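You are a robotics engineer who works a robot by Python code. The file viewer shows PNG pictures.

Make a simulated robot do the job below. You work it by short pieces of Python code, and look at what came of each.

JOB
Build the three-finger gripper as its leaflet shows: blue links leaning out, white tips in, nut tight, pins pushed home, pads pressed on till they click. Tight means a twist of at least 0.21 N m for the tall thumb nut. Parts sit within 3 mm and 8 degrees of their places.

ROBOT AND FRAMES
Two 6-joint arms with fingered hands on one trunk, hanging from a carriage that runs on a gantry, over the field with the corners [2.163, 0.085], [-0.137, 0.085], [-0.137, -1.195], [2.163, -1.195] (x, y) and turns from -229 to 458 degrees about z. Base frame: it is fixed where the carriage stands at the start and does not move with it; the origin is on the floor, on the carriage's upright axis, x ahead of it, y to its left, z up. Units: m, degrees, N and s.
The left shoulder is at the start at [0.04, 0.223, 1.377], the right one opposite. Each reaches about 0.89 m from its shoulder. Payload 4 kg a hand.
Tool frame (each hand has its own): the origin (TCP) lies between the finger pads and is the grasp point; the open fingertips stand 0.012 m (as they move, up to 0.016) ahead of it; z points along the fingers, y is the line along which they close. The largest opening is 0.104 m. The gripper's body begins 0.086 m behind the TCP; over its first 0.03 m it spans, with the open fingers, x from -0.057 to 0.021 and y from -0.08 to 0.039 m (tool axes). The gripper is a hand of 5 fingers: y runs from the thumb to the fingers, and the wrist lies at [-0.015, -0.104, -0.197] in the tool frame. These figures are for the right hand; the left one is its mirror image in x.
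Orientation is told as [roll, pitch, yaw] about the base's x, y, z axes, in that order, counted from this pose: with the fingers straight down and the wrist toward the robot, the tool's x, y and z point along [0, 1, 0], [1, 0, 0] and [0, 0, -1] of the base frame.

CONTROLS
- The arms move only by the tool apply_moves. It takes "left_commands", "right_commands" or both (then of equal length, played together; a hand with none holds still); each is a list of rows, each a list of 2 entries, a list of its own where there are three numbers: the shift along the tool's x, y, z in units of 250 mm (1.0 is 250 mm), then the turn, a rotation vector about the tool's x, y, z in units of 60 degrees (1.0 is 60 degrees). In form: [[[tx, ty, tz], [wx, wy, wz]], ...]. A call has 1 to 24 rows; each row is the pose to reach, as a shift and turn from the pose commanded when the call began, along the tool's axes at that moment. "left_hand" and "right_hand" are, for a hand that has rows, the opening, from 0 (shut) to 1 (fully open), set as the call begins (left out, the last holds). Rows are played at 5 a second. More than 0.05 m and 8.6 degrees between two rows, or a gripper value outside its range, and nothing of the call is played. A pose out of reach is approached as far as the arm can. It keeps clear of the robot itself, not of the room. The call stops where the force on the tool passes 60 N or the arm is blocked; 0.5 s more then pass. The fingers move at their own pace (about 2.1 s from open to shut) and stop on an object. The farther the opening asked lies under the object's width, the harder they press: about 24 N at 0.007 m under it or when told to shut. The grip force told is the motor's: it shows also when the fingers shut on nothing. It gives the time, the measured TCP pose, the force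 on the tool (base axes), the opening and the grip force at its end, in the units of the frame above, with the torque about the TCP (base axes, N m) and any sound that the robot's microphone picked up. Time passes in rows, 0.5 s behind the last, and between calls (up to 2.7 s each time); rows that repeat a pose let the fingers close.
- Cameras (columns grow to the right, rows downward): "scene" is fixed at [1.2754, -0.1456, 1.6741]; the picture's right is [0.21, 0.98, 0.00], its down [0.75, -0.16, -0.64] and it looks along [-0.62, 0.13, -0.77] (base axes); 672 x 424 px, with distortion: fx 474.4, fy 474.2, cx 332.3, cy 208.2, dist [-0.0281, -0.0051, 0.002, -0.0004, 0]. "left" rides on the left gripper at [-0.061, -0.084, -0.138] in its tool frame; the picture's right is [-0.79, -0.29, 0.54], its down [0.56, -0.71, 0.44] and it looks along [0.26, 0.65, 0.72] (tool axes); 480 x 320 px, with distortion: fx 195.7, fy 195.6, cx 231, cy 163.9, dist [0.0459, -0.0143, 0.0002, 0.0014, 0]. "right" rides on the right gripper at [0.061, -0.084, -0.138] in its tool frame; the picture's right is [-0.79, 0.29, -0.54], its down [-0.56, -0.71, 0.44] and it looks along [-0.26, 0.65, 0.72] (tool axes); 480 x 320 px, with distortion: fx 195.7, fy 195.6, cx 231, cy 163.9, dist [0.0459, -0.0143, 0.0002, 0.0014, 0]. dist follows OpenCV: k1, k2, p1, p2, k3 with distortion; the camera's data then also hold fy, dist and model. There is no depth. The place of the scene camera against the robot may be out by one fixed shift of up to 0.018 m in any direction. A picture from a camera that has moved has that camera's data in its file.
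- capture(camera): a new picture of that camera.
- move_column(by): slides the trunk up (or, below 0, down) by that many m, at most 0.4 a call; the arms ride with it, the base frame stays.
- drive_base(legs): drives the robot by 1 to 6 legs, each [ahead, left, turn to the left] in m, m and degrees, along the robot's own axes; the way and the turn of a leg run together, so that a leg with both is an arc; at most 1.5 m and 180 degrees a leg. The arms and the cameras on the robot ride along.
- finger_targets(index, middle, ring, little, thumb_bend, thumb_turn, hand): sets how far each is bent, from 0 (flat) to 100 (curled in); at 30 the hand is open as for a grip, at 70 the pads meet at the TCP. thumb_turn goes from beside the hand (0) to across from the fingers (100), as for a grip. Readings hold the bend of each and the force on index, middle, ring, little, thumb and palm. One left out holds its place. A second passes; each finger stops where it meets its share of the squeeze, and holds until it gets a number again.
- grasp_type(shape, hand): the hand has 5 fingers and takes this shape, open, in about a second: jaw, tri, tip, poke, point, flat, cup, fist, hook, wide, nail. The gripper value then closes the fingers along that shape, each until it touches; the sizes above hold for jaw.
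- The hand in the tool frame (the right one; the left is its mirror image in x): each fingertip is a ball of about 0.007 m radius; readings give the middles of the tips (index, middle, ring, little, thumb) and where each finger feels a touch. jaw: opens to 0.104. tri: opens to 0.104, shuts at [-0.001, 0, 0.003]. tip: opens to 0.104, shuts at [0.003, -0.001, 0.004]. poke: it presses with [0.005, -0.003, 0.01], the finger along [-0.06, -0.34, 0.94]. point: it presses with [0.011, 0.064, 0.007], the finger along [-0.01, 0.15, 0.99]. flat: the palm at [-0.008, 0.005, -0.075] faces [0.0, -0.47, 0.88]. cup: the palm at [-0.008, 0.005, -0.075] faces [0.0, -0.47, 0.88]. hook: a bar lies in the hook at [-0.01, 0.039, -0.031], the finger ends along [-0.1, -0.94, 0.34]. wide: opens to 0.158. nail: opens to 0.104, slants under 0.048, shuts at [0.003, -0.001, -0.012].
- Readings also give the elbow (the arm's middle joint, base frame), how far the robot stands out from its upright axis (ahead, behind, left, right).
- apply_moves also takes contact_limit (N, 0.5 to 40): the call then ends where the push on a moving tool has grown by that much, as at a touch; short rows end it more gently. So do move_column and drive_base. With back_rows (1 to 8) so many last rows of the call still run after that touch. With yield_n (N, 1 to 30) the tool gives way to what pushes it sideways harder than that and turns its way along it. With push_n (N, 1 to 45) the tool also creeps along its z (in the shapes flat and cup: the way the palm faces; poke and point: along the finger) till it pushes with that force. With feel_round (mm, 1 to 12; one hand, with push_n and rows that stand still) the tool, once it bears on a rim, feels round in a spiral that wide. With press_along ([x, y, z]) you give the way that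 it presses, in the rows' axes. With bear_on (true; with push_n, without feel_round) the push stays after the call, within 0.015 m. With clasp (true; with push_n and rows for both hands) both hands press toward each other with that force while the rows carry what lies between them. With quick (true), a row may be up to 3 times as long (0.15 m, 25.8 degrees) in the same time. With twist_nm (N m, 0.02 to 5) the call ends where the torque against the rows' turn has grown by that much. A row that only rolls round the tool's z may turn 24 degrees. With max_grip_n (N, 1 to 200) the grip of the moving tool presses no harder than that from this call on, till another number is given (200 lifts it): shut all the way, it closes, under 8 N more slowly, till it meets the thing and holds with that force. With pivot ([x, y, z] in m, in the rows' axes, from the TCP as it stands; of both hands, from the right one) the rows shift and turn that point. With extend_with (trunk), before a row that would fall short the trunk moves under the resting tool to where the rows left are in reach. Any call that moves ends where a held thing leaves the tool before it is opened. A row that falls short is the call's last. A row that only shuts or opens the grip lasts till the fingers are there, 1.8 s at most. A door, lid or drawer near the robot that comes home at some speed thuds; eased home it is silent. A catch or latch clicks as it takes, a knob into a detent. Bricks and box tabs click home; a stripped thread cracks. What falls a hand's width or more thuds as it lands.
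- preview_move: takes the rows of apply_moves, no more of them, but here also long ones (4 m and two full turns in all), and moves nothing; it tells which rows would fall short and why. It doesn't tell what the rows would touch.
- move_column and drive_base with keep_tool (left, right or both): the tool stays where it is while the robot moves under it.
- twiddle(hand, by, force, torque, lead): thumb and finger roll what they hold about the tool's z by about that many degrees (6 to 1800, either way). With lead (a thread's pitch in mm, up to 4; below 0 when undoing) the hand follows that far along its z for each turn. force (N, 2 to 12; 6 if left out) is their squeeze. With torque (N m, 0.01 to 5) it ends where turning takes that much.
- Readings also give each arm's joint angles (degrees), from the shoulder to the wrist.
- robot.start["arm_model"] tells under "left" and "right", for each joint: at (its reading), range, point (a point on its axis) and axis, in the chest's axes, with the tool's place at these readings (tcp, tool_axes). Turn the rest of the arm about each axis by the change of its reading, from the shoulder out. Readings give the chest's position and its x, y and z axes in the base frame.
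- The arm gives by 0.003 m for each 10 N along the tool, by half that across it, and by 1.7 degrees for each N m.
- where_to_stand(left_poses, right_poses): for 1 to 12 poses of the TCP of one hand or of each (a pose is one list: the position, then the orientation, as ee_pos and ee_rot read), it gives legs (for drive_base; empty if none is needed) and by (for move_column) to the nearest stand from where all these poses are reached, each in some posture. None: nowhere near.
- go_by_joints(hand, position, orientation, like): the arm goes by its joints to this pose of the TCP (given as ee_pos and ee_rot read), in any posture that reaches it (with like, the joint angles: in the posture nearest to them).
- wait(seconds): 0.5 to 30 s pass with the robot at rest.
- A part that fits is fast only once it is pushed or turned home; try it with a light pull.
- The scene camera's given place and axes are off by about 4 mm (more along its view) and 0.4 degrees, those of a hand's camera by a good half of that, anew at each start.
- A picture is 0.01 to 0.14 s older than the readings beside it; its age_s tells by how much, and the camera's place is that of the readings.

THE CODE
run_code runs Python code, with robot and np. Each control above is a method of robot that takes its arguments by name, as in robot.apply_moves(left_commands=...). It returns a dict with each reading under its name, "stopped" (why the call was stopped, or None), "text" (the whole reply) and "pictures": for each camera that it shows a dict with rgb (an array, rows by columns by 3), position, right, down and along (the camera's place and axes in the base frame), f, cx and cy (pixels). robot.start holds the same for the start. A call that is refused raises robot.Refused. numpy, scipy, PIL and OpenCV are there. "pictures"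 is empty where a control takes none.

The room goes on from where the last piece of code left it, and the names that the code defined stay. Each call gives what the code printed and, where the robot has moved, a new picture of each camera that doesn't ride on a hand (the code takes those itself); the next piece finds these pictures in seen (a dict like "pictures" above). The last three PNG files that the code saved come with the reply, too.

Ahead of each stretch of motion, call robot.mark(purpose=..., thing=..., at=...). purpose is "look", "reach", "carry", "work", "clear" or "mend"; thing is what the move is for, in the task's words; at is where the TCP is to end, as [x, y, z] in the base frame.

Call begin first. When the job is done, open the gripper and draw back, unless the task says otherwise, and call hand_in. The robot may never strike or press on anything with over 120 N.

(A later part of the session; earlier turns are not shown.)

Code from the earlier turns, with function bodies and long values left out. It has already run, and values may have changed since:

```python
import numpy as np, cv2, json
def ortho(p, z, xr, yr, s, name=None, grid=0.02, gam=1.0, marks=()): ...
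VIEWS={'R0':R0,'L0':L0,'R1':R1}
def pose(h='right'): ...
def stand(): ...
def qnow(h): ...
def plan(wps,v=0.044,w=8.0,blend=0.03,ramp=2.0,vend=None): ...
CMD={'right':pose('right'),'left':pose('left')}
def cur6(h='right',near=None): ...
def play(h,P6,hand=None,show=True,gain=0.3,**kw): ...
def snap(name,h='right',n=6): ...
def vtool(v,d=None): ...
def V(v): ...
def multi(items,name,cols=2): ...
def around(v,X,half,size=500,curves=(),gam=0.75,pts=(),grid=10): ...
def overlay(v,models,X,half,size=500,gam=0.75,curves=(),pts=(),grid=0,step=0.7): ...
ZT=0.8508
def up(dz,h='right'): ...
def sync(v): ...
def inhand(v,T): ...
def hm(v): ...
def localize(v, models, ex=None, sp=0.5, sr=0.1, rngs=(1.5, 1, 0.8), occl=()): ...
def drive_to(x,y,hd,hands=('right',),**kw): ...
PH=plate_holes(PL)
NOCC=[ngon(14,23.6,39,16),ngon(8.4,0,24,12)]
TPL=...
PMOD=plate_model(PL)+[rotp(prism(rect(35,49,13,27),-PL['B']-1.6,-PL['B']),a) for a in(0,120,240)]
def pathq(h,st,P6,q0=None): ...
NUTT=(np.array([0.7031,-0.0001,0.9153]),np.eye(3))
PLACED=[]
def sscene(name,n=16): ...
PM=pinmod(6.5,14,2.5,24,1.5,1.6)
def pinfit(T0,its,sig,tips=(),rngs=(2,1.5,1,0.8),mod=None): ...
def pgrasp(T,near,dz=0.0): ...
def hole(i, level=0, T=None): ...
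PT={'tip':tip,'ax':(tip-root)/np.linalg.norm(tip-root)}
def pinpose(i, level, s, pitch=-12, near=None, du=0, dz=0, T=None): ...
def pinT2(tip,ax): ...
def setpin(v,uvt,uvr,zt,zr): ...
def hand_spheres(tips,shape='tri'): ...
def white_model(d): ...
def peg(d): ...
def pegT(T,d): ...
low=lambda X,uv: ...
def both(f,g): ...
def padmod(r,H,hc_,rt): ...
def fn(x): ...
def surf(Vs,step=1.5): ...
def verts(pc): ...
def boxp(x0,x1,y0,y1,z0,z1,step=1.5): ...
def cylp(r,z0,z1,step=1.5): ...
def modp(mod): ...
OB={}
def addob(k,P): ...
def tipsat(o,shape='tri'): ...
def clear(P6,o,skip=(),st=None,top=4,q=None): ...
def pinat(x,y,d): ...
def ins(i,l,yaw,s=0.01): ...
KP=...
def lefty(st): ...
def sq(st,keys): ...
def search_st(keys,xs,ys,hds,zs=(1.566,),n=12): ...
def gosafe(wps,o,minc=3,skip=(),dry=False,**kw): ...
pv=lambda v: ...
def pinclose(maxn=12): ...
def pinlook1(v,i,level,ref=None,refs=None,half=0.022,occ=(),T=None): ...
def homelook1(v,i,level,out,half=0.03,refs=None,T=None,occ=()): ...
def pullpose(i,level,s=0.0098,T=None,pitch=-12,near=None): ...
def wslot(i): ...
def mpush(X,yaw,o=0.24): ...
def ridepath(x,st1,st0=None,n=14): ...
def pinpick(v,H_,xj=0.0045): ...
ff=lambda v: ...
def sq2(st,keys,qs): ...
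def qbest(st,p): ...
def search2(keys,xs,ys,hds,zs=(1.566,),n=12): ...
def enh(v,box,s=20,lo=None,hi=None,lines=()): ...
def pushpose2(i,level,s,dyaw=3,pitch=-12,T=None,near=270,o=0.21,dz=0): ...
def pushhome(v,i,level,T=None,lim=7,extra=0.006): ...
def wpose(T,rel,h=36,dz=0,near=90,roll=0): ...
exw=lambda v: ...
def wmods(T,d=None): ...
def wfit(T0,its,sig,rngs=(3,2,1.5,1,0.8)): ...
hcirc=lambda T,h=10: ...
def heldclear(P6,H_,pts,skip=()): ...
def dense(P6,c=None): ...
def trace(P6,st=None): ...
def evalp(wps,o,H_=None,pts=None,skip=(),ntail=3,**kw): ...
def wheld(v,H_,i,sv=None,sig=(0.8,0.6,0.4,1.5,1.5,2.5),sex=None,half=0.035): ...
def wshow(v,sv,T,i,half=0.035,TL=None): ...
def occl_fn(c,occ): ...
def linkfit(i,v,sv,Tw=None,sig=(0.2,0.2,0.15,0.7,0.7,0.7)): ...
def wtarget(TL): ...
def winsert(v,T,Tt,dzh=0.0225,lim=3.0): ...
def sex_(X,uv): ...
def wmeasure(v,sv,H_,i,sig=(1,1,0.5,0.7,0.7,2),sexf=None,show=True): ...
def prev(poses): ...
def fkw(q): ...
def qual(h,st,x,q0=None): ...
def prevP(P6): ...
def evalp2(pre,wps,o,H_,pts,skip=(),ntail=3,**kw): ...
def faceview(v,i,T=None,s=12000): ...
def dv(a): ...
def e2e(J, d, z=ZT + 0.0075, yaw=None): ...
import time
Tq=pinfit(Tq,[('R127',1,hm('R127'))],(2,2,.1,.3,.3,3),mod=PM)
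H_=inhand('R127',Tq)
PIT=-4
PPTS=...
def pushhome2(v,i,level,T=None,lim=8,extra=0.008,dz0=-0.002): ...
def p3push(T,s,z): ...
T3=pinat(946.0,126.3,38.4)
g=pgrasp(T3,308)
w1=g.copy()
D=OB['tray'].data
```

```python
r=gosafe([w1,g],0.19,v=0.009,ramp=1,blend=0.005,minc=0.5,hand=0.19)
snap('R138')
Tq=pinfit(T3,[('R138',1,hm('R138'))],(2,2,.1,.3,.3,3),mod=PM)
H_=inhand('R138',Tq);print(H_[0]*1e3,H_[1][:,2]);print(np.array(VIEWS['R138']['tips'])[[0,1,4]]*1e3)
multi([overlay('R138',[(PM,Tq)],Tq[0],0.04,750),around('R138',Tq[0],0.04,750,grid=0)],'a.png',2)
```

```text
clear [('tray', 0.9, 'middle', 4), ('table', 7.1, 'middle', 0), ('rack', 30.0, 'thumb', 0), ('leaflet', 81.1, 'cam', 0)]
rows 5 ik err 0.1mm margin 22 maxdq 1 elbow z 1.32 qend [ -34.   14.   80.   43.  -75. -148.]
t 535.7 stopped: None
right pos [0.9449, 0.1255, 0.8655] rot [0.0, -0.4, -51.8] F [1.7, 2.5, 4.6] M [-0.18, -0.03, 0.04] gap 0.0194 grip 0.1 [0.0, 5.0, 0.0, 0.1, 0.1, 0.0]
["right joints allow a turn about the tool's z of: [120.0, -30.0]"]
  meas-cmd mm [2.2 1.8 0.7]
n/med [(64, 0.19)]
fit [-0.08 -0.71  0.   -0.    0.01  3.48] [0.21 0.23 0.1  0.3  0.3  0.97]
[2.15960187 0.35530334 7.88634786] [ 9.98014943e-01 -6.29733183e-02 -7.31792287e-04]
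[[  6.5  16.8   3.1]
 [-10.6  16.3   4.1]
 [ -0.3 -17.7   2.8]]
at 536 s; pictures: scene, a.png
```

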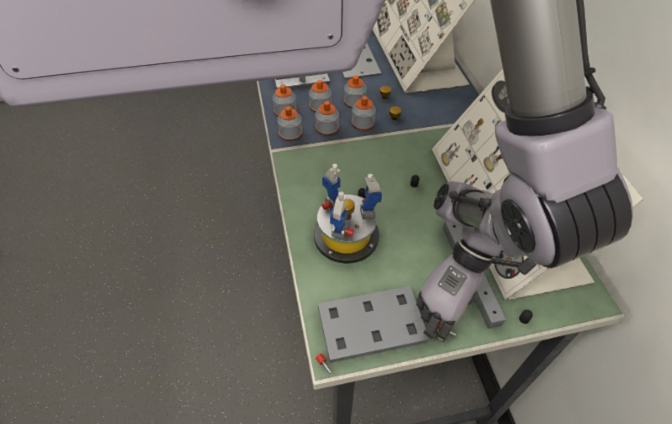

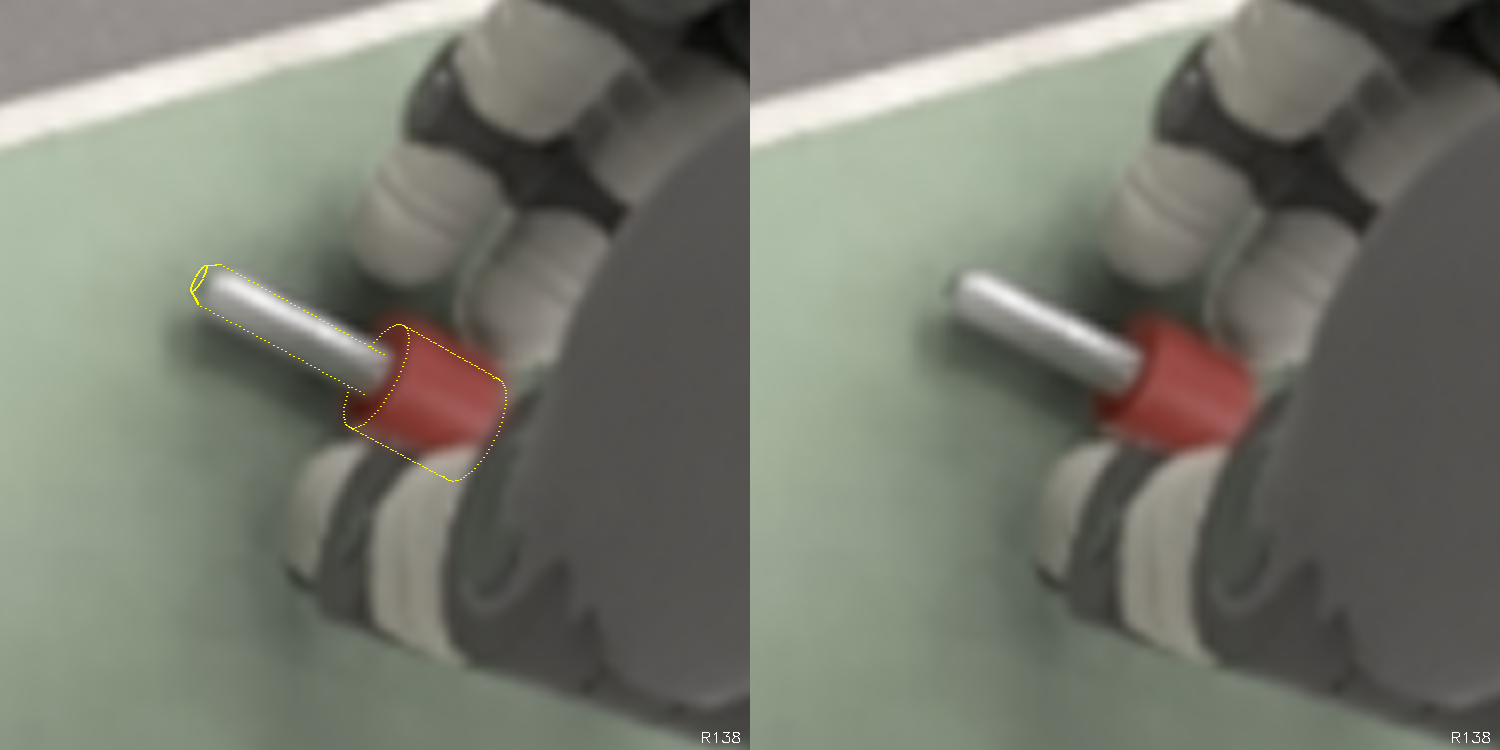

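```python
robot.mark(purpose='mend',thing='pin',at=[0.937,0.131,0.865])
sync('R138');c=cur6(near=308);n_=dv(131)
w1=c.copy();w1[:3]+=n_*0.014;w1[2]-=0.001
w2=w1.copy();w2[:3]+=-n_*0.0032-dv(41)*0.002;w2[5]+=2.5
P=list(plan([c,w1],0.004,8,0.001,0))+[w1,w2]
r=play('right',P,gain=0)
snap('R139')
T0=pinat(*(Tq[0][:2]+n_[:2]*0.0105)*1e3,42)
Tq=pinfit(T0,[('R139',1,hm('R139'))],(3,3,.1,.3,.3,4),mod=PM,rngs=(3,2,1.5,1,0.8))
H_=inhand('R139',Tq);print(H_[0]*1e3,H_[1][:,2],Tq[0]*1e3);print(np.array(VIEWS['R139']['tips'])[[0,1,4]]*1e3)
multi([overlay('R139',[(PM,Tq)],Tq[0],0.04,750),around('R139',Tq[0],0.04,750,grid=0)],'a.png',2)
```

```text
t 537.3 stopped: None
right pos [0.9341, 0.1309, 0.8638] rot [0.0, -0.2, -49.2] F [0.1, 0.0, 0.2] M [-0.04, 0.01, 0.0] gap 0.0194 grip 0.0 [0.0, 0.0, 0.1, 0.0, 0.0, 0.0]
["right joints allow a turn about the tool's z of: [120.0, -30.0]"]
  meas-cmd mm [-1.3 -0.5 -0.4]
n/med [(44, 0.27)]
fit [-0.13 -1.2   0.   -0.01  0.01  1.94] [0.31 0.37 0.1  0.3  0.3  1.37]
[4.04033287 1.63511204 6.21952872] [ 0.99853069 -0.05416388 -0.00165637] [938.90151798 132.30839008 857.3016363 ]
[[  6.5  16.8   3.1]
 [ -9.8  17.7   3.9]
 [ -0.3 -17.7   2.8]]
at 537 s; pictures: scene, a.png
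```

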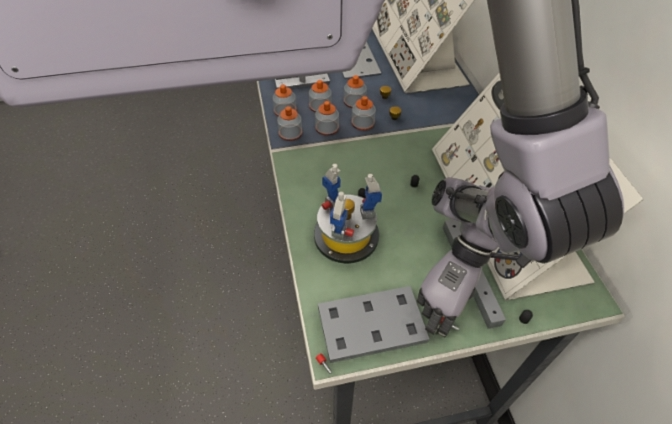

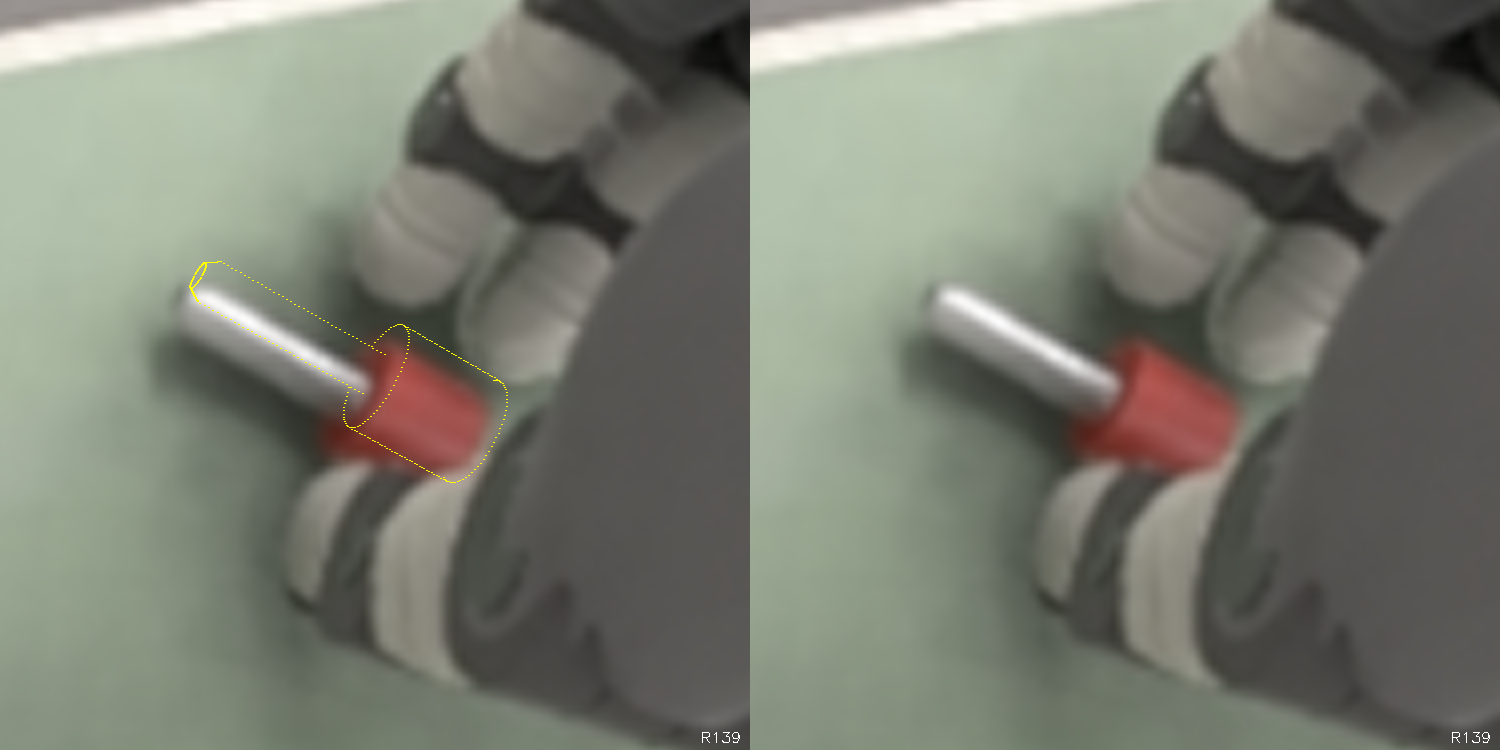

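```python
t,R=vtool('R139')
T0=pinat(*(t+R@np.array([0.0047,-0.0018,0.0062]))[:2]*1e3,43)
Tq=pinfit(T0,[('R139',1,hm('R139'))],(1.5,1.5,.1,.3,.3,3),mod=PM,rngs=(1.5,1,0.8))
H_=inhand('R139',Tq);print(H_[0]*1e3,H_[1][:,2],Tq[0]*1e3)
multi([overlay('R139',[(PM,Tq)],Tq[0],0.03,600)],'a.png',1)
```

```text
n/med [(79, 0.29)]
fit [ 0.3   0.69 -0.    0.   -0.    1.46] [0.2  0.22 0.1  0.3  0.3  0.82]
[ 5.38021914 -2.12460701  6.21240197] [ 0.99800166 -0.06315533 -0.00202425] [937.45688092 136.02912162 857.2979154 ]
at 537 s; pictures: a.png
```

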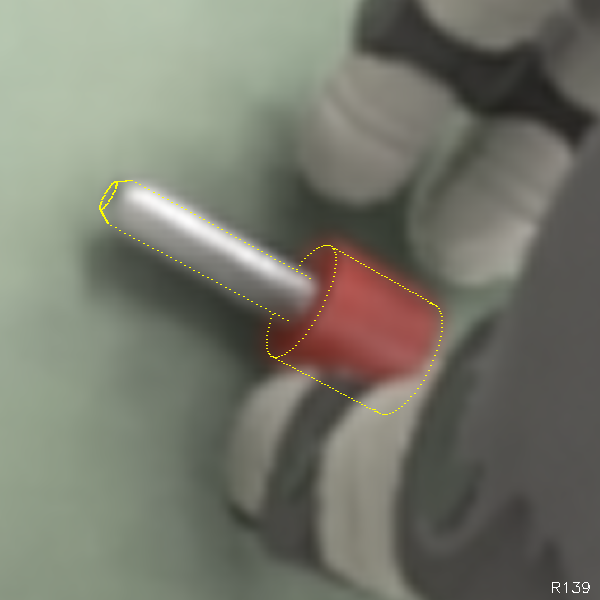

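```python
robot.mark(purpose='reach',thing='pin',at=[0.9335,0.133,0.862])
r=pinpick('R139',H_)
snap('R140')
print(r['right_finger_force'])
if r['right_finger_force']>5:
    robot.mark(purpose='carry',thing='upper pin',at=[float(x) for x in KP['s0Ux'][:3]])
    r=play('right',[up(z) for z in (0.002,0.005,0.009,0.015,0.022)],gain=0)
snap('R141');sscene('S141')
print(np.array(VIEWS['R141']['tips'])[[0,1,4]]*1e3)
multi([enh('R140',(190,175,250,235),12),enh('R141',(190,175,250,235),12)],'a.png',2)
```

```text
t 538.6 stopped: None
right pos [0.9336, 0.1323, 0.8623] rot [-0.1, -0.2, -49.1] F [0.2, -0.8, 3.0] M [0.0, 0.04, -0.02] gap 0.0214 grip 0.0 [0.0, 0.1, 0.1, 0.1, 2.6, 0.0]
["right joints allow a turn about the tool's z of: [120.0, -30.0]"]
t 540.9 stopped: None
right pos [0.9339, 0.1325, 0.8622] rot [-0.1, -0.2, -49.1] F [-0.7, 0.3, 3.6] M [0.07, 0.03, 0.04] gap 0.0085 grip 7.5 [3.8, 4.5, 0.0, 0.0, 9.9, 0.0]
["right joints allow a turn about the tool's z of: [120.0, -30.0]"]
[[  6.8  10.9   3.9]
 [-10.2  11.2   3.9]
 [  0.4 -11.6   2.6]]
7.5
t 542.3 stopped: None
right pos [0.9337, 0.132, 0.8841] rot [-0.1, -0.2, -49.1] F [0.7, -0.9, 0.4] M [0.01, -0.02, 0.0] gap 0.0092 grip 5.5 [2.3, 3.4, 0.0, 0.0, 5.0, 0.1]
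["right joints allow a turn about the tool's z of: [120.0, -30.0]"]
  meas-cmd mm [-0.2 -0.5 -0.1]
[[  5.5  11.6   4.1]
 [ -9.5  10.1   4.7]
 [ -0.6 -11.6   3.4]]
at 542 s; pictures: scene, a.png
```

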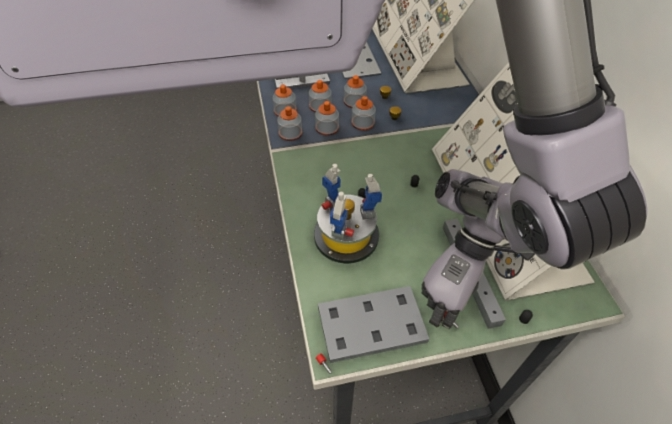

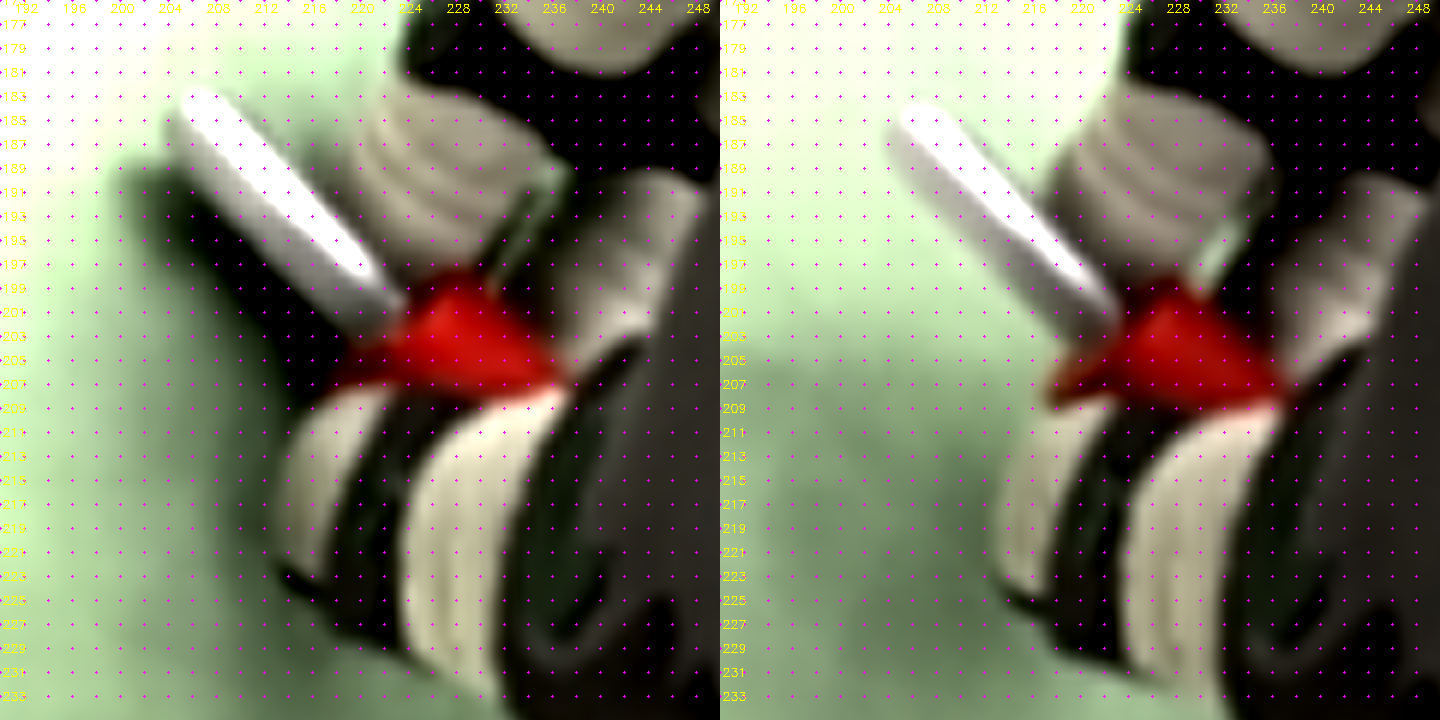

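```python
setpin('R141',(204.6,184.7),(221.8,202.6),0.0055,0.0055);print(PT['ax'],np.degrees(np.arctan2(PT['ax'][1],PT['ax'][0])))
KP['s0Ux']=pinpose(0,1,0.005,pitch=PIT,near=160);KP['s2Ux']=pinpose(2,1,0.005,pitch=PIT,near=40)
KP['s2Up']=pushpose2(2,1,0.04,near=40,pitch=PIT)
KP['p2s']=e2e((0.905,-0.04),100,z=ZT+0.0215);KP['p2g']=pgrasp(pinat(905,-30,100),10,0.014)
t0=time.time()
search2(['s2Ux','p2e','s0Ux','p2s','p2g','s2Up'],np.arange(0.25,0.66,0.05),np.arange(-0.5,-0.09,0.05),range(50,121,10),zs=(1.61,1.56),n=14);print(time.time()-t0)
```

```text
tip [25.8  7.7  5.5] root [3.87 1.56 5.5 ] len 22.78
[0.96300036 0.26950012 0.        ] 15.63452300788866
(12, [0.35, -0.45, 100.0, 1.56], [28, 12, 29, 13, 13, 20])
(11, [0.35, -0.4, 100.0, 1.56], [26, 13, 37, 11, 22, 17])
(10, [0.35, -0.45, 110.0, 1.56], [35, 10, 32, 12, 19, 31])
(8, [0.35, -0.4, 110.0, 1.56], [28, 9, 32, 8, 25, 29])
(7, [0.35, -0.35, 100.0, 1.56], [24, 11, 40, 7, 27, 14])
(7, [0.35, -0.35, 110.0, 1.56], [20, 7, 23, 8, 29, 21])
(7, [0.4, -0.5, 100.0, 1.56], [14, 13, 27, 14, 9, 7])
(6, [0.3, -0.3, 80.0, 1.56], [17, 6, 30, 13, 18, 9])
(6, [0.4, -0.5, 110.0, 1.56], [29, 16, 32, 6, 16, 23])
(5, [0.3, -0.35, 90.0, 1.56], [28, 5, 33, 9, 17, 21])
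(5, [0.35, -0.3, 100.0, 1.56], [21, 8, 31, 5, 31, 11])
(5, [0.35, -0.25, 100.0, 1.56], [13, 5, 20, 6, 32, 9])
(5, [0.4, -0.4, 110.0, 1.61], [21, 5, 35, 8, 16, 13])
(5, [0.4, -0.35, 110.0, 1.61], [16, 5, 28, 7, 21, 8])
27.764789819717407
at 542 s; pictures: none, as the robot has not moved
```

```python
def stpath(st0,st1,n=14):
    RP=ridepath(np.r_[st0[0],st0[1],0,0,0,st0[2]],st1,st0,n)
    return [(x[0],x[1],x[5],st0[3]+(st1[3]-st0[3])*0) for x in RP]
def keepq(x,sts,q):
    out=[];dq=0
    for st in sts:
        s,q2,pts=qual('right',st,x,q);dq=max(dq,np.abs(q2-q).max());q=q2;out.append(round(s))
    return out,round(dq),q
st0=stand();stB=(0.36,-0.42,102,1.56)
c=cur6(near=310)
for zc in (1.61,1.56):
  s0=(st0[0],st0[1],st0[2],zc)
  for X in ((0.82,0.08,1.0),(0.80,0.12,1.0),(0.86,0.02,0.98)):
    for ps in (195,210,225,240):
        x=np.r_[X,0,0,ps];P6=plan([c,x],0.044,8,0.02,2);q=qnow('right');w=99
        for y in P6: s,q,_=qual('right',s0,y,q);w=min(w,s)
        o,dq,q=keepq(x,stpath(s0,stB),q)
        print(zc,X,ps,round(w),min(o),dq,o[::2])
```

```text
1.61 (0.82, 0.08, 1.0) 195 7 -62 34 [7, 6, 6, 19, 40, 25, -26]
1.61 (0.82, 0.08, 1.0) 210 8 -72 29 [8, 10, 16, 28, 37, 20, -41]
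1.61 (0.82, 0.08, 1.0) 225 10 -75 35 [10, 13, 20, 34, 35, 17, -48]
1.61 (0.82, 0.08, 1.0) 240 13 -66 38 [13, 17, 25, 39, 24, 14, -45]
1.61 (0.8, 0.12, 1.0) 195 7 -85 34 [7, 5, 9, 26, 34, 16, -54]
1.61 (0.8, 0.12, 1.0) 210 10 -89 22 [10, 11, 20, 38, 31, 7, -63]
1.61 (0.8, 0.12, 1.0) 225 12 -98 25 [12, 17, 27, 41, 28, -6, -73]
1.61 (0.8, 0.12, 1.0) 240 15 -88 39 [15, 21, 33, 35, 20, -16, -72]
1.61 (0.86, 0.02, 0.98) 195 5 -63 33 [5, 6, 5, 14, 30, 27, -18]
1.61 (0.86, 0.02, 0.98) 210 6 -62 24 [6, 7, 11, 20, 35, 25, -30]
1.61 (0.86, 0.02, 0.98) 225 8 -59 21 [8, 10, 14, 24, 38, 23, -31]
1.61 (0.86, 0.02, 0.98) 240 11 -50 22 [11, 13, 18, 29, 33, 19, -26]
1.56 (0.82, 0.08, 1.0) 195 2 -21 40 [2, 1, -5, 4, 31, 35, 15]
1.56 (0.82, 0.08, 1.0) 210 2 -35 25 [2, 1, 0, 17, 38, 28, 6]
1.56 (0.82, 0.08, 1.0) 225 4 -36 32 [4, 4, 8, 24, 39, 18, -2]
1.56 (0.82, 0.08, 1.0) 240 7 -37 26 [7, 8, 15, 30, 27, 9, -5]
1.56 (0.8, 0.12, 1.0) 195 3 -47 32 [3, 0, -5, 14, 42, 28, -6]
1.56 (0.8, 0.12, 1.0) 210 4 -61 24 [4, 2, 5, 28, 39, 23, -30]
1.56 (0.8, 0.12, 1.0) 225 5 -61 33 [5, 6, 16, 35, 30, 14, -33]
1.56 (0.8, 0.12, 1.0) 240 8 -61 35 [8, 11, 23, 40, 19, 8, -40]
1.56 (0.86, 0.02, 0.98) 195 -7 -17 36 [-7, -13, -17, 0, 18, 37, 18]
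1.56 (0.86, 0.02, 0.98) 210 1 -24 40 [1, 0, 0, 8, 24, 35, 14]
1.56 (0.86, 0.02, 0.98) 225 3 -28 34 [3, 2, 4, 13, 30, 27, 11]
1.56 (0.86, 0.02, 0.98) 240 6 -19 39 [6, 6, 8, 18, 36, 18, 9]
at 542 s; pictures: none, as the robot has not moved
```

```python
KP['s0Up']=pushpose2(0,1,0.04,near=160,pitch=PIT)
search2(['p2e','s0Ux','p2s','p2g','s0Up'],np.arange(0.45,0.76,0.05),np.arange(-0.5,-0.14,0.05),range(70,141,10),zs=(1.61,),n=14)
print('with pad2');KP['pad2a']=np.r_[0.958,0.282,0.872,0,0,130.]
for st in [(0.55,-0.3,100,1.61),(0.6,-0.3,100,1.61),(0.6,-0.25,100,1.61),(0.65,-0.2,105,1.61)]:
    print(st,round(lefty(st),2),[qbest(st,KP[k]) for k in ['p2e','s0Ux','p2s','p2g','s0Up','pad2a']])
```

```text
(15, [0.5, -0.3, 80.0, 1.61], [15, 32, 15, 19, 35])
(13, [0.5, -0.35, 80.0, 1.61], [16, 30, 17, 13, 33])
(11, [0.45, -0.35, 80.0, 1.61], [12, 33, 17, 11, 36])
(11, [0.45, -0.3, 80.0, 1.61], [11, 34, 16, 18, 42])
(11, [0.5, -0.4, 90.0, 1.61], [16, 38, 11, 12, 39])
(11, [0.55, -0.4, 90.0, 1.61], [19, 32, 11, 13, 34])
(10, [0.45, -0.35, 90.0, 1.61], [14, 42, 10, 17, 42])
(9, [0.45, -0.4, 90.0, 1.61], [11, 35, 12, 9, 35])
(9, [0.5, -0.35, 90.0, 1.61], [19, 41, 9, 19, 43])
(9, [0.5, -0.3, 70.0, 1.61], [12, 17, 22, 9, 23])
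(9, [0.55, -0.35, 90.0, 1.61], [22, 33, 9, 17, 36])
(9, [0.55, -0.3, 80.0, 1.61], [18, 22, 15, 9, 28])
(8, [0.45, -0.3, 70.0, 1.61], [8, 27, 23, 12, 31])
(8, [0.55, -0.35, 80.0, 1.61], [19, 19, 16, 8, 25])
with pad2
(0.55, -0.3, 100, 1.61) 0.29 [23, 40, -3, 25, 34, -74]
(0.6, -0.3, 100, 1.61) 0.29 [26, 35, -3, 14, 37, -60]
(0.6, -0.25, 100, 1.61) 0.34 [24, 34, -7, 12, 32, -33]
(0.65, -0.2, 105, 1.61) 0.36 [16, 21, -21, 0, 23, 15]
at 542 s; pictures: none, as the robot has not moved
```

```python
stM=(0.55,-0.33,92,1.61);s0=stand()
for X in ((0.82,0.06,0.99),(0.82,0.10,0.99),(0.80,0.08,1.02)):
    for ps in (195,205,215,225):
        x=np.r_[X,0,0,ps];P6=plan([c,x],0.044,8,0.02,2);q=qnow('right');w=99
        for y in P6: s,q,_=qual('right',s0,y,q);w=min(w,s)
        o,dq,q=keepq(x,stpath(s0,stM,20),q)
        print(X,ps,round(w),min(o),dq,o[::2],o[-1],q.round(),clear(x,0.08)[0])
print([round(lefty(s),2) for s in stpath(s0,stM,8)],np.round(stpath(s0,stM,8),2))
```

```text
(0.82, 0.06, 0.99) 195 9 9 5 [9, 12, 16, 22, 28, 37, 44, 39, 30, 23] 20 [   9.   14.   75.   49.  -95. -107.] ('wslot1', np.float64(61.1), 'middle', 0)
(0.82, 0.06, 0.99) 205 9 9 5 [9, 13, 18, 24, 31, 40, 41, 31, 23, 17] 15 [  12.   12.   71.   45. -100. -116.] ('wslot1', np.float64(61.1), 'middle', 0)
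(0.82, 0.06, 0.99) 215 11 11 5 [11, 14, 20, 26, 34, 43, 33, 24, 17, 12] 11 [  15.   10.   67.   39. -104. -125.] ('wslot1', np.float64(62.9), 'middle', 0)
(0.82, 0.06, 0.99) 225 12 7 5 [12, 16, 22, 29, 37, 36, 26, 17, 11, 8] 7 [  18.    8.   63.   33. -108. -135.] ('wslot1', np.float64(62.6), 'ring', 0)
(0.82, 0.1, 0.99) 195 5 5 6 [5, 10, 15, 22, 32, 42, 46, 36, 28, 23] 21 [  18.   12.   63.   47.  -94. -110.] ('link1', np.float64(73.6), 'middle', 0)
(0.82, 0.1, 0.99) 205 9 9 6 [9, 13, 19, 26, 35, 45, 39, 29, 22, 18] 17 [  21.   11.   58.   42.  -98. -120.] ('link1', np.float64(71.3), 'middle', 0)
(0.82, 0.1, 0.99) 215 10 10 6 [10, 15, 21, 29, 39, 42, 31, 23, 17, 14] 14 [  25.    9.   52.   37. -101. -129.] ('link1', np.float64(70.3), 'middle', 0)
(0.82, 0.1, 0.99) 225 11 11 7 [11, 17, 24, 32, 42, 34, 24, 17, 12, 11] 12 [  28.    7.   47.   31. -103. -139.] ('link1', np.float64(71.0), 'middle', 0)
(0.8, 0.08, 1.02) 195 8 8 5 [8, 12, 16, 23, 30, 35, 41, 35, 26, 19] 16 [  11.   12.   79.   48.  -99. -102.] ('wslot1', np.float64(58.2), 'middle', 0)
(0.8, 0.08, 1.02) 205 9 9 6 [9, 13, 18, 25, 32, 37, 37, 27, 19, 13] 11 [  14.   10.   75.   44. -104. -112.] ('wslot1', np.float64(55.9), 'middle', 0)
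(0.8, 0.08, 1.02) 215 9 7 6 [9, 14, 20, 27, 34, 40, 29, 20, 13, 8] 7 [  17.    8.   71.   39. -108. -121.] ('wslot1', np.float64(54.8), 'middle', 0)
(0.8, 0.08, 1.02) 225 11 3 6 [11, 16, 22, 31, 36, 32, 22, 13, 7, 4] 3 [  19.    6.   67.   33. -112. -131.] ('wslot1', np.float64(55.4), 'middle', 0)
[np.float64(-0.41), np.float64(-0.32), np.float64(-0.21), np.float64(-0.1), np.float64(0.01), np.float64(0.12), np.float64(0.21), np.float64(0.3)] [[  0.91  -0.19 178.07   1.61]
 [  0.88  -0.24 165.78   1.61]
 [  0.83  -0.28 153.48   1.61]
 [  0.78  -0.32 141.19   1.61]
 [  0.73  -0.34 128.89   1.61]
 [  0.67  -0.35 116.59   1.61]
 [  0.61  -0.35 104.3    1.61]
 [  0.55  -0.33  92.     1.61]]
at 542 s; pictures: none, as the robot has not moved
```

```python
x=np.r_[0.83,0.06,0.985,0,0,212.];xm=np.r_[0.915,0.12,0.935,0,0,290.]
P6=gosafe([xm,x],0.08,dry=True,v=0.03);ok=prevP(P6);assert ok
r=gosafe([xm,x],0.08,v=0.03)
assert r['right_finger_force']>4 and r['right_gripper_opening']>0.004 if 'right_gripper_opening' in r else True
r=drive_to(*stM[:3],keep_tool='right')
print(r['text'][:400])
snap('R142');sscene('S142')
multi([enh('R141',(190,175,250,235),12),enh('R142',(190,175,250,235),12)],'a.png',2)
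```

```text
clear [('tray', 25.9, 'middle', 0), ('table', 35.1, 'middle', 0), ('rack', 55.0, 'thumb', 0), ('wslot1', 72.1, 'middle', 13)]
rows 14 ik err 0.0mm margin 9 maxdq 8 elbow z 1.33 qend [-57.  10. 116.  42. -30. -55.]
preview: every row is in reach
clear [('tray', 25.9, 'middle', 0), ('table', 35.1, 'middle', 0), ('rack', 55.0, 'thumb', 0), ('wslot1', 72.1, 'middle', 13)]
rows 14 ik err 0.0mm margin 9 maxdq 8 elbow z 1.33 qend [-57.  10. 116.  42. -30. -55.]
t 545.6 stopped: None
right pos [0.8289, 0.0599, 0.983] rot [0.3, -0.2, -148.3] F [-0.5, -0.6, -0.1] M [0.02, -0.01, 0.0] gap 0.0081 grip 5.5 [2.6, 3.5, 0.1, 0.0, 5.2, 0.1]
["right joints allow a turn about the tool's z of: [30.0, -130.0]"]
  meas-cmd mm [-1.1 -0.1 -2. ]
t 558.0 stopped: None
right pos [0.8319, 0.0601, 0.9827] rot [0.2, -0.2, -149.0] F [-0.8, 0.4, -0.1] M [0.0, 0.01, -0.02] gap 0.0085 grip 6.9 [1.9, 4.0, 0.0, 0.1, 5.1, 0.0]
['cut short: leg 1']
stand [ 0.549  -0.3287 91.4096  1.6104] [array([0., 0., 0.])]
time: 558.0
left_ee_pos: [0.268, 0.2279, 1.4214]
left_ee_rot: [0.0, 0.1, 91.4]
left_force: [0.4, 0.5, 0.0]
left_moment: [0.0, 0.02, 0.01]
left_finger_gap: 0.1037
left_finger_force: 0.0
left_shape: jaw
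left_bend: [30.0, 30.0, 30.0, 30.0, 30.0, 98.0]
left_finger forces: [0.0, 0.1, 0.0, 0.1, 0.0, 0.0]
left_fingertips: [[-0.0106, 0.0575, 0.0023], [0.0105, 0.0589, 0.0041], [0.0308, 0.0596, -0.0002], [0
at 558 s; pictures: scene, a.png
```

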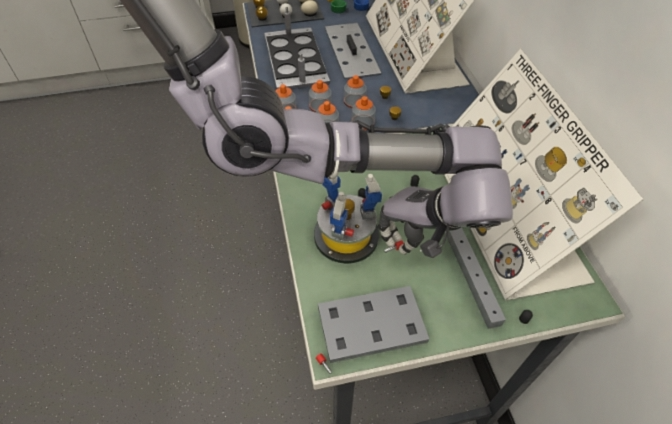

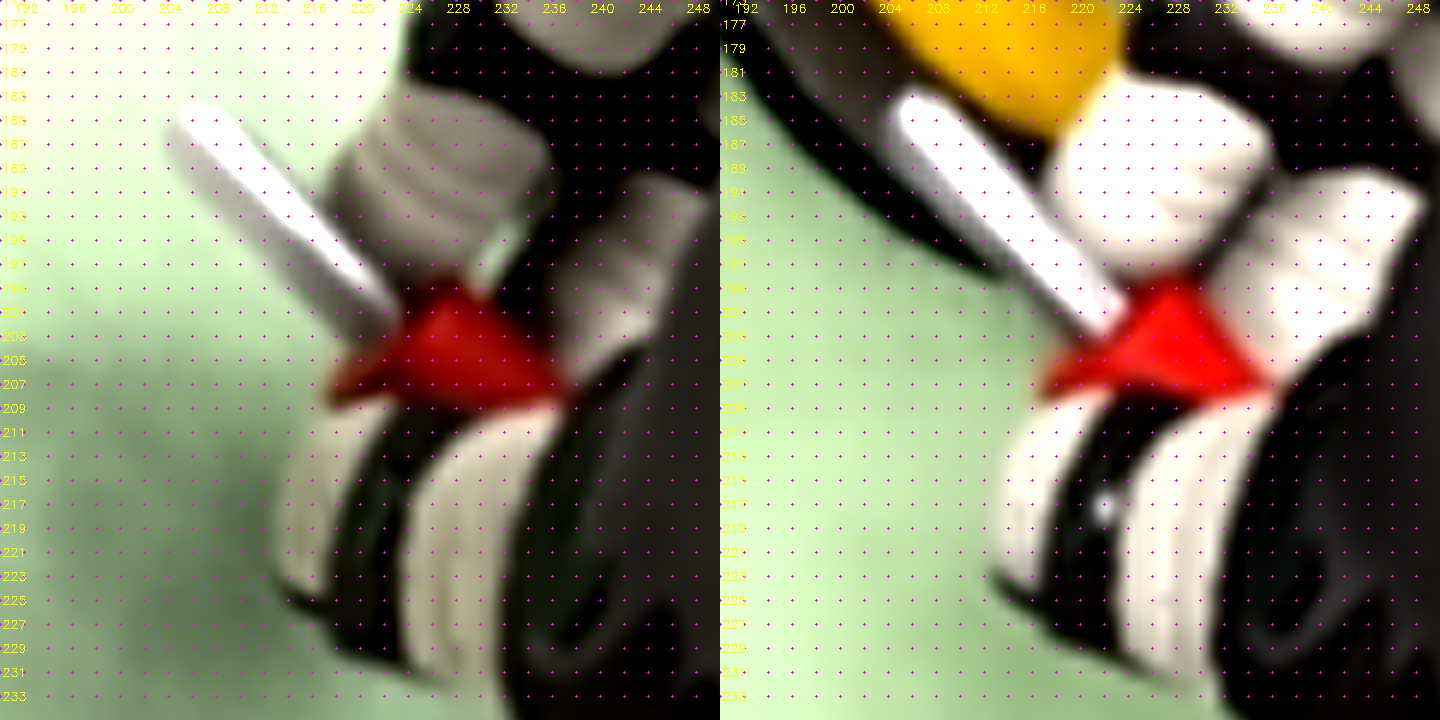

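```python
CMD['right']=(pose('right')[0],pose('right')[1])
setpin('R142',(204.9,183.3),(221.9,201.8),0.0055,0.0055);print(PT['ax'],np.degrees(np.arctan2(PT['ax'][1],PT['ax'][0])))
localize('R142',[(PMOD,TPL),(PH,TPL)],occl=[(NOCC,NUTT)]+PLACED)
t,R=vtool('R142');Tp=pinT2(t+R@PT['tip'],R@PT['ax']);HP=inhand('R142',Tp)
multi([overlay('R142',[(PM,Tp)],Tp[0],0.03,750),overlay('S142',[(PM,Tp)],Tp[0],0.03,750),around('R142',Tp[0],0.03,750,grid=0),around('S142',Tp[0],0.03,750,grid=0)],'a.png',2)
x=pinpose(0,1,0.005,pitch=PIT,near=160);xa=pinpose(0,1,0.018,pitch=PIT,near=160)
xb=xa.copy();xb[:3]+=[0.022,0.005,0.0];xb[5]+=10
P6=plan([cur6(near=210),xb,xa],0.03,8,0.015,2);P6=np.r_[P6,plan([xa,x],0.006,8,0.01,0)]
print(x.round(4),clear(dense(P6),0.08,st=stand()),heldclear(dense(P6[:-2]),HP,PPTS),pathq('right',stand(),P6,qnow('right')));prevP(P6)
```

```text
tip [26.12  9.12  5.5 ] root [4.06 2.32 5.5 ] len 23.09
[0.95562887 0.29457336 0.        ] 17.13195587519864
n/med [(306, 0.3), (11, 0.31)]
R142 tool shift mm/deg [ 0.06  0.03 -0.01 -0.   -0.   -0.  ] sd [0.39 0.31 0.4  0.1  0.09 0.09]
[ 7.704000e-01  9.600000e-03  9.851000e-01 -1.180000e+00 -3.822200e+00
  1.645781e+02] [('wslot0', np.float64(11.3), 'index', 40), ('link0', np.float64(13.2), 'index', 40), ('wslot1', np.float64(19.0), 'middle', 40), ('link1', np.float64(28.1), 'middle', 40)] (np.float64(13.7), 'link0', 32) (14, 7)
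preview: every row is in reach
at 558 s; pictures: scene, a.png
```

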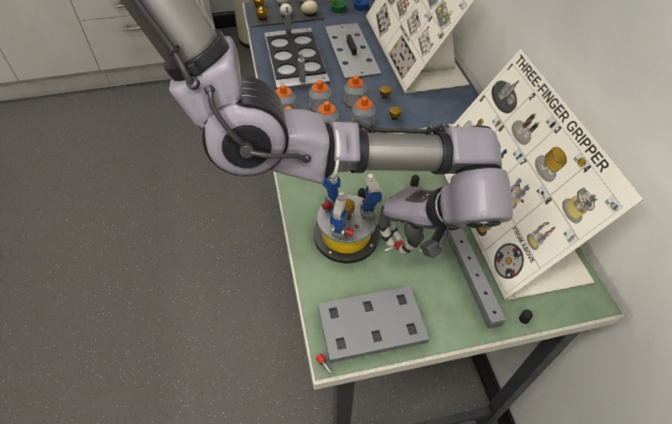

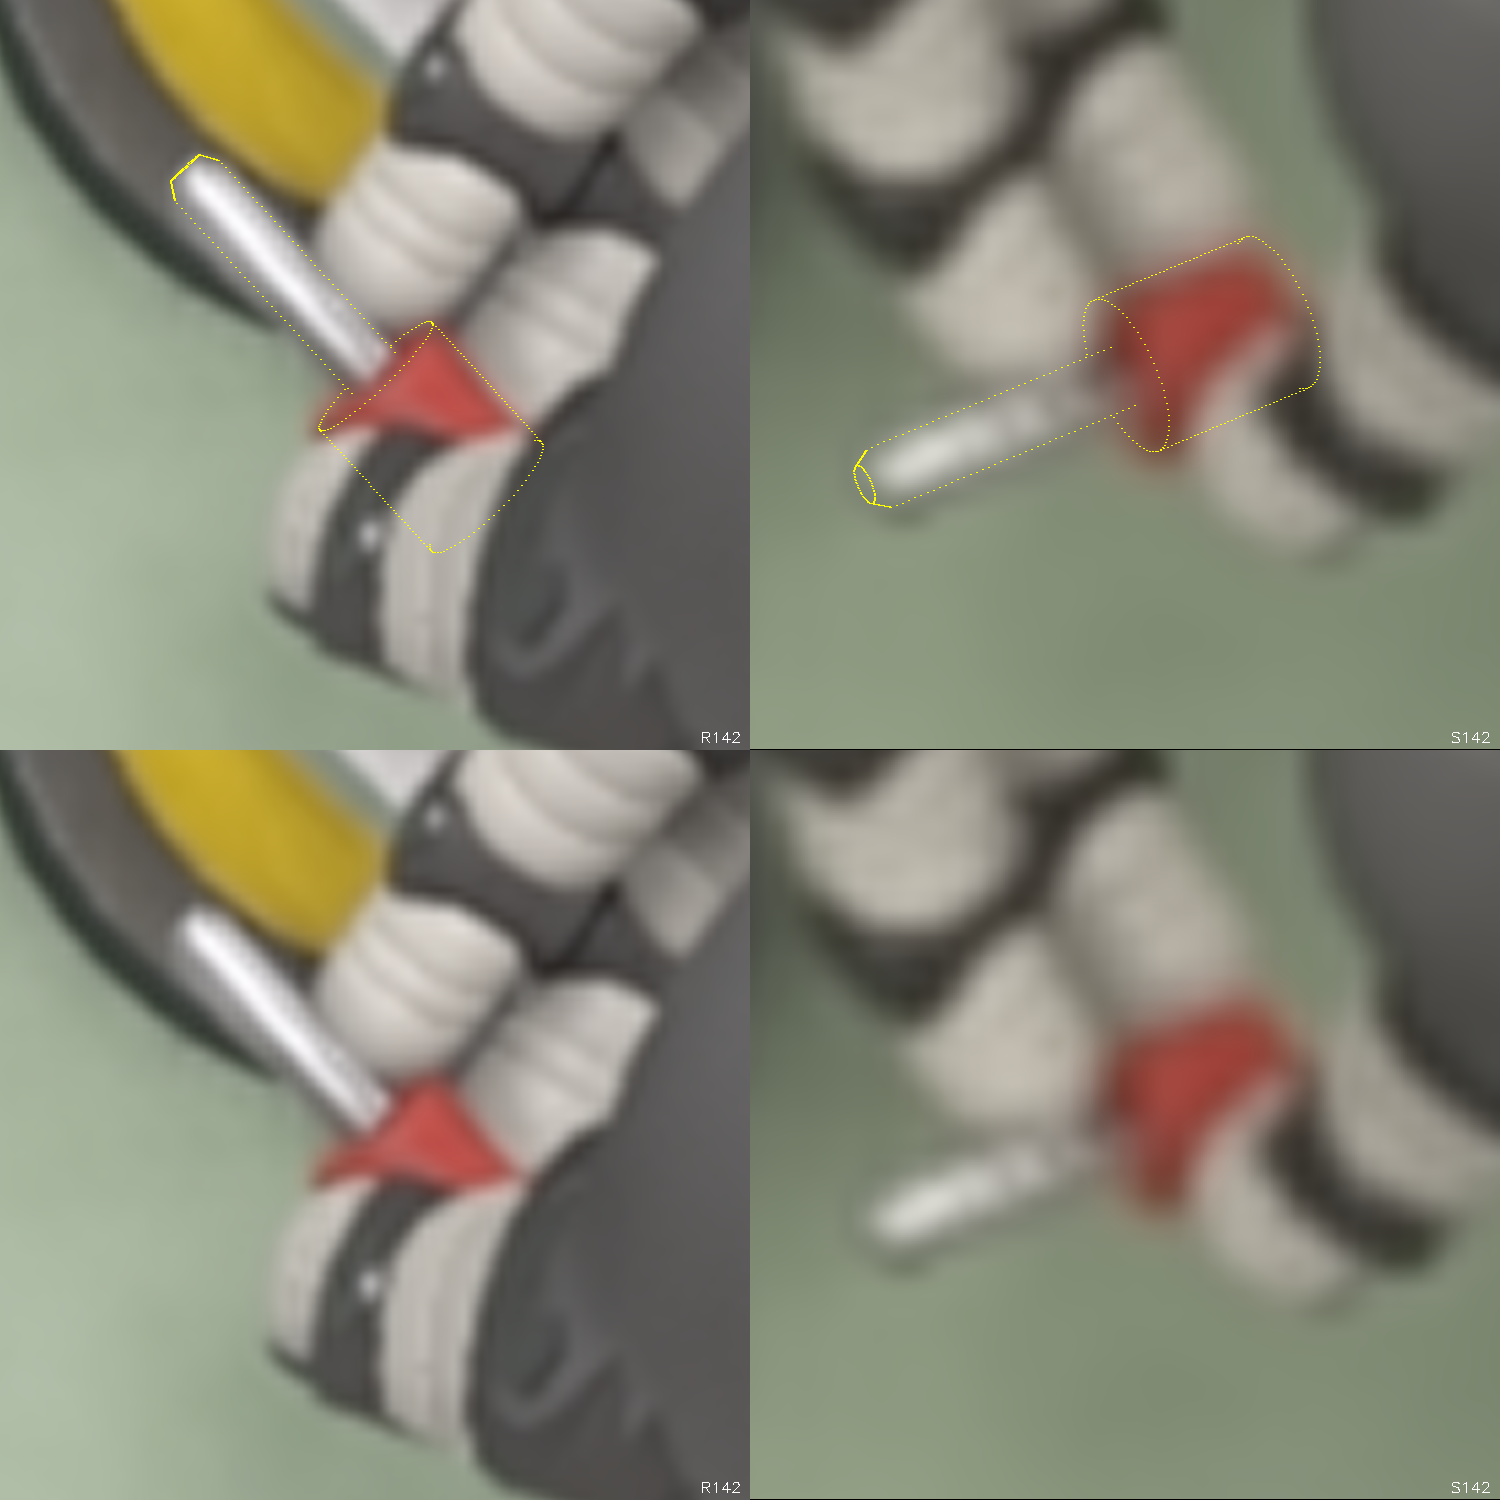

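```python
r=play('right',P6)
snap('R143');sscene('S143')
pinlook1('R143',0,1,ref='R142')
TL0=linkfit(0,'R143',None,wslot(0))
p,d=hole(0,1);p2,d2=hole(0,1,TL0);u=np.cross([0,0,1.],d);print('hole0 shift (along,out,up)',(np.array([d,u,[0,0,1]])@(p2-p)*1e3).round(2))
```

```text
t 560.5 stopped: None
right pos [0.769, 0.0082, 0.9854] rot [-1.2, -3.7, 164.6] F [-0.7, -0.9, -0.6] M [0.02, -0.02, 0.0] gap 0.0086 grip 8.2 [2.6, 4.8, 0.0, 0.0, 7.0, 0.0]
["right joints allow a turn about the tool's z of: [90.0, -100.0]"]
  meas-cmd mm [-1.4 -1.4  0.3]
n/med [(477, 0.28), (28, 0.22)]
R143 tool shift mm/deg [ 0.28 -0.32 -0.03 -0.01 -0.    0.03] sd [0.26 0.21 0.39 0.1  0.09 0.09]
tip rel hole (along,out,up) mm [-3.62  0.2   0.11] axis [ 0.  -0.2]
n/med [(156, 0.35)]
fit [-0.02 -0.02  0.01  0.06 -0.34 -0.26] [0.19 0.19 0.15 0.2  0.21 0.47]
hole0 shift (along,out,up) [ 0.32 -0.23  0.09]
at 561 s; pictures: scene, a.png
```

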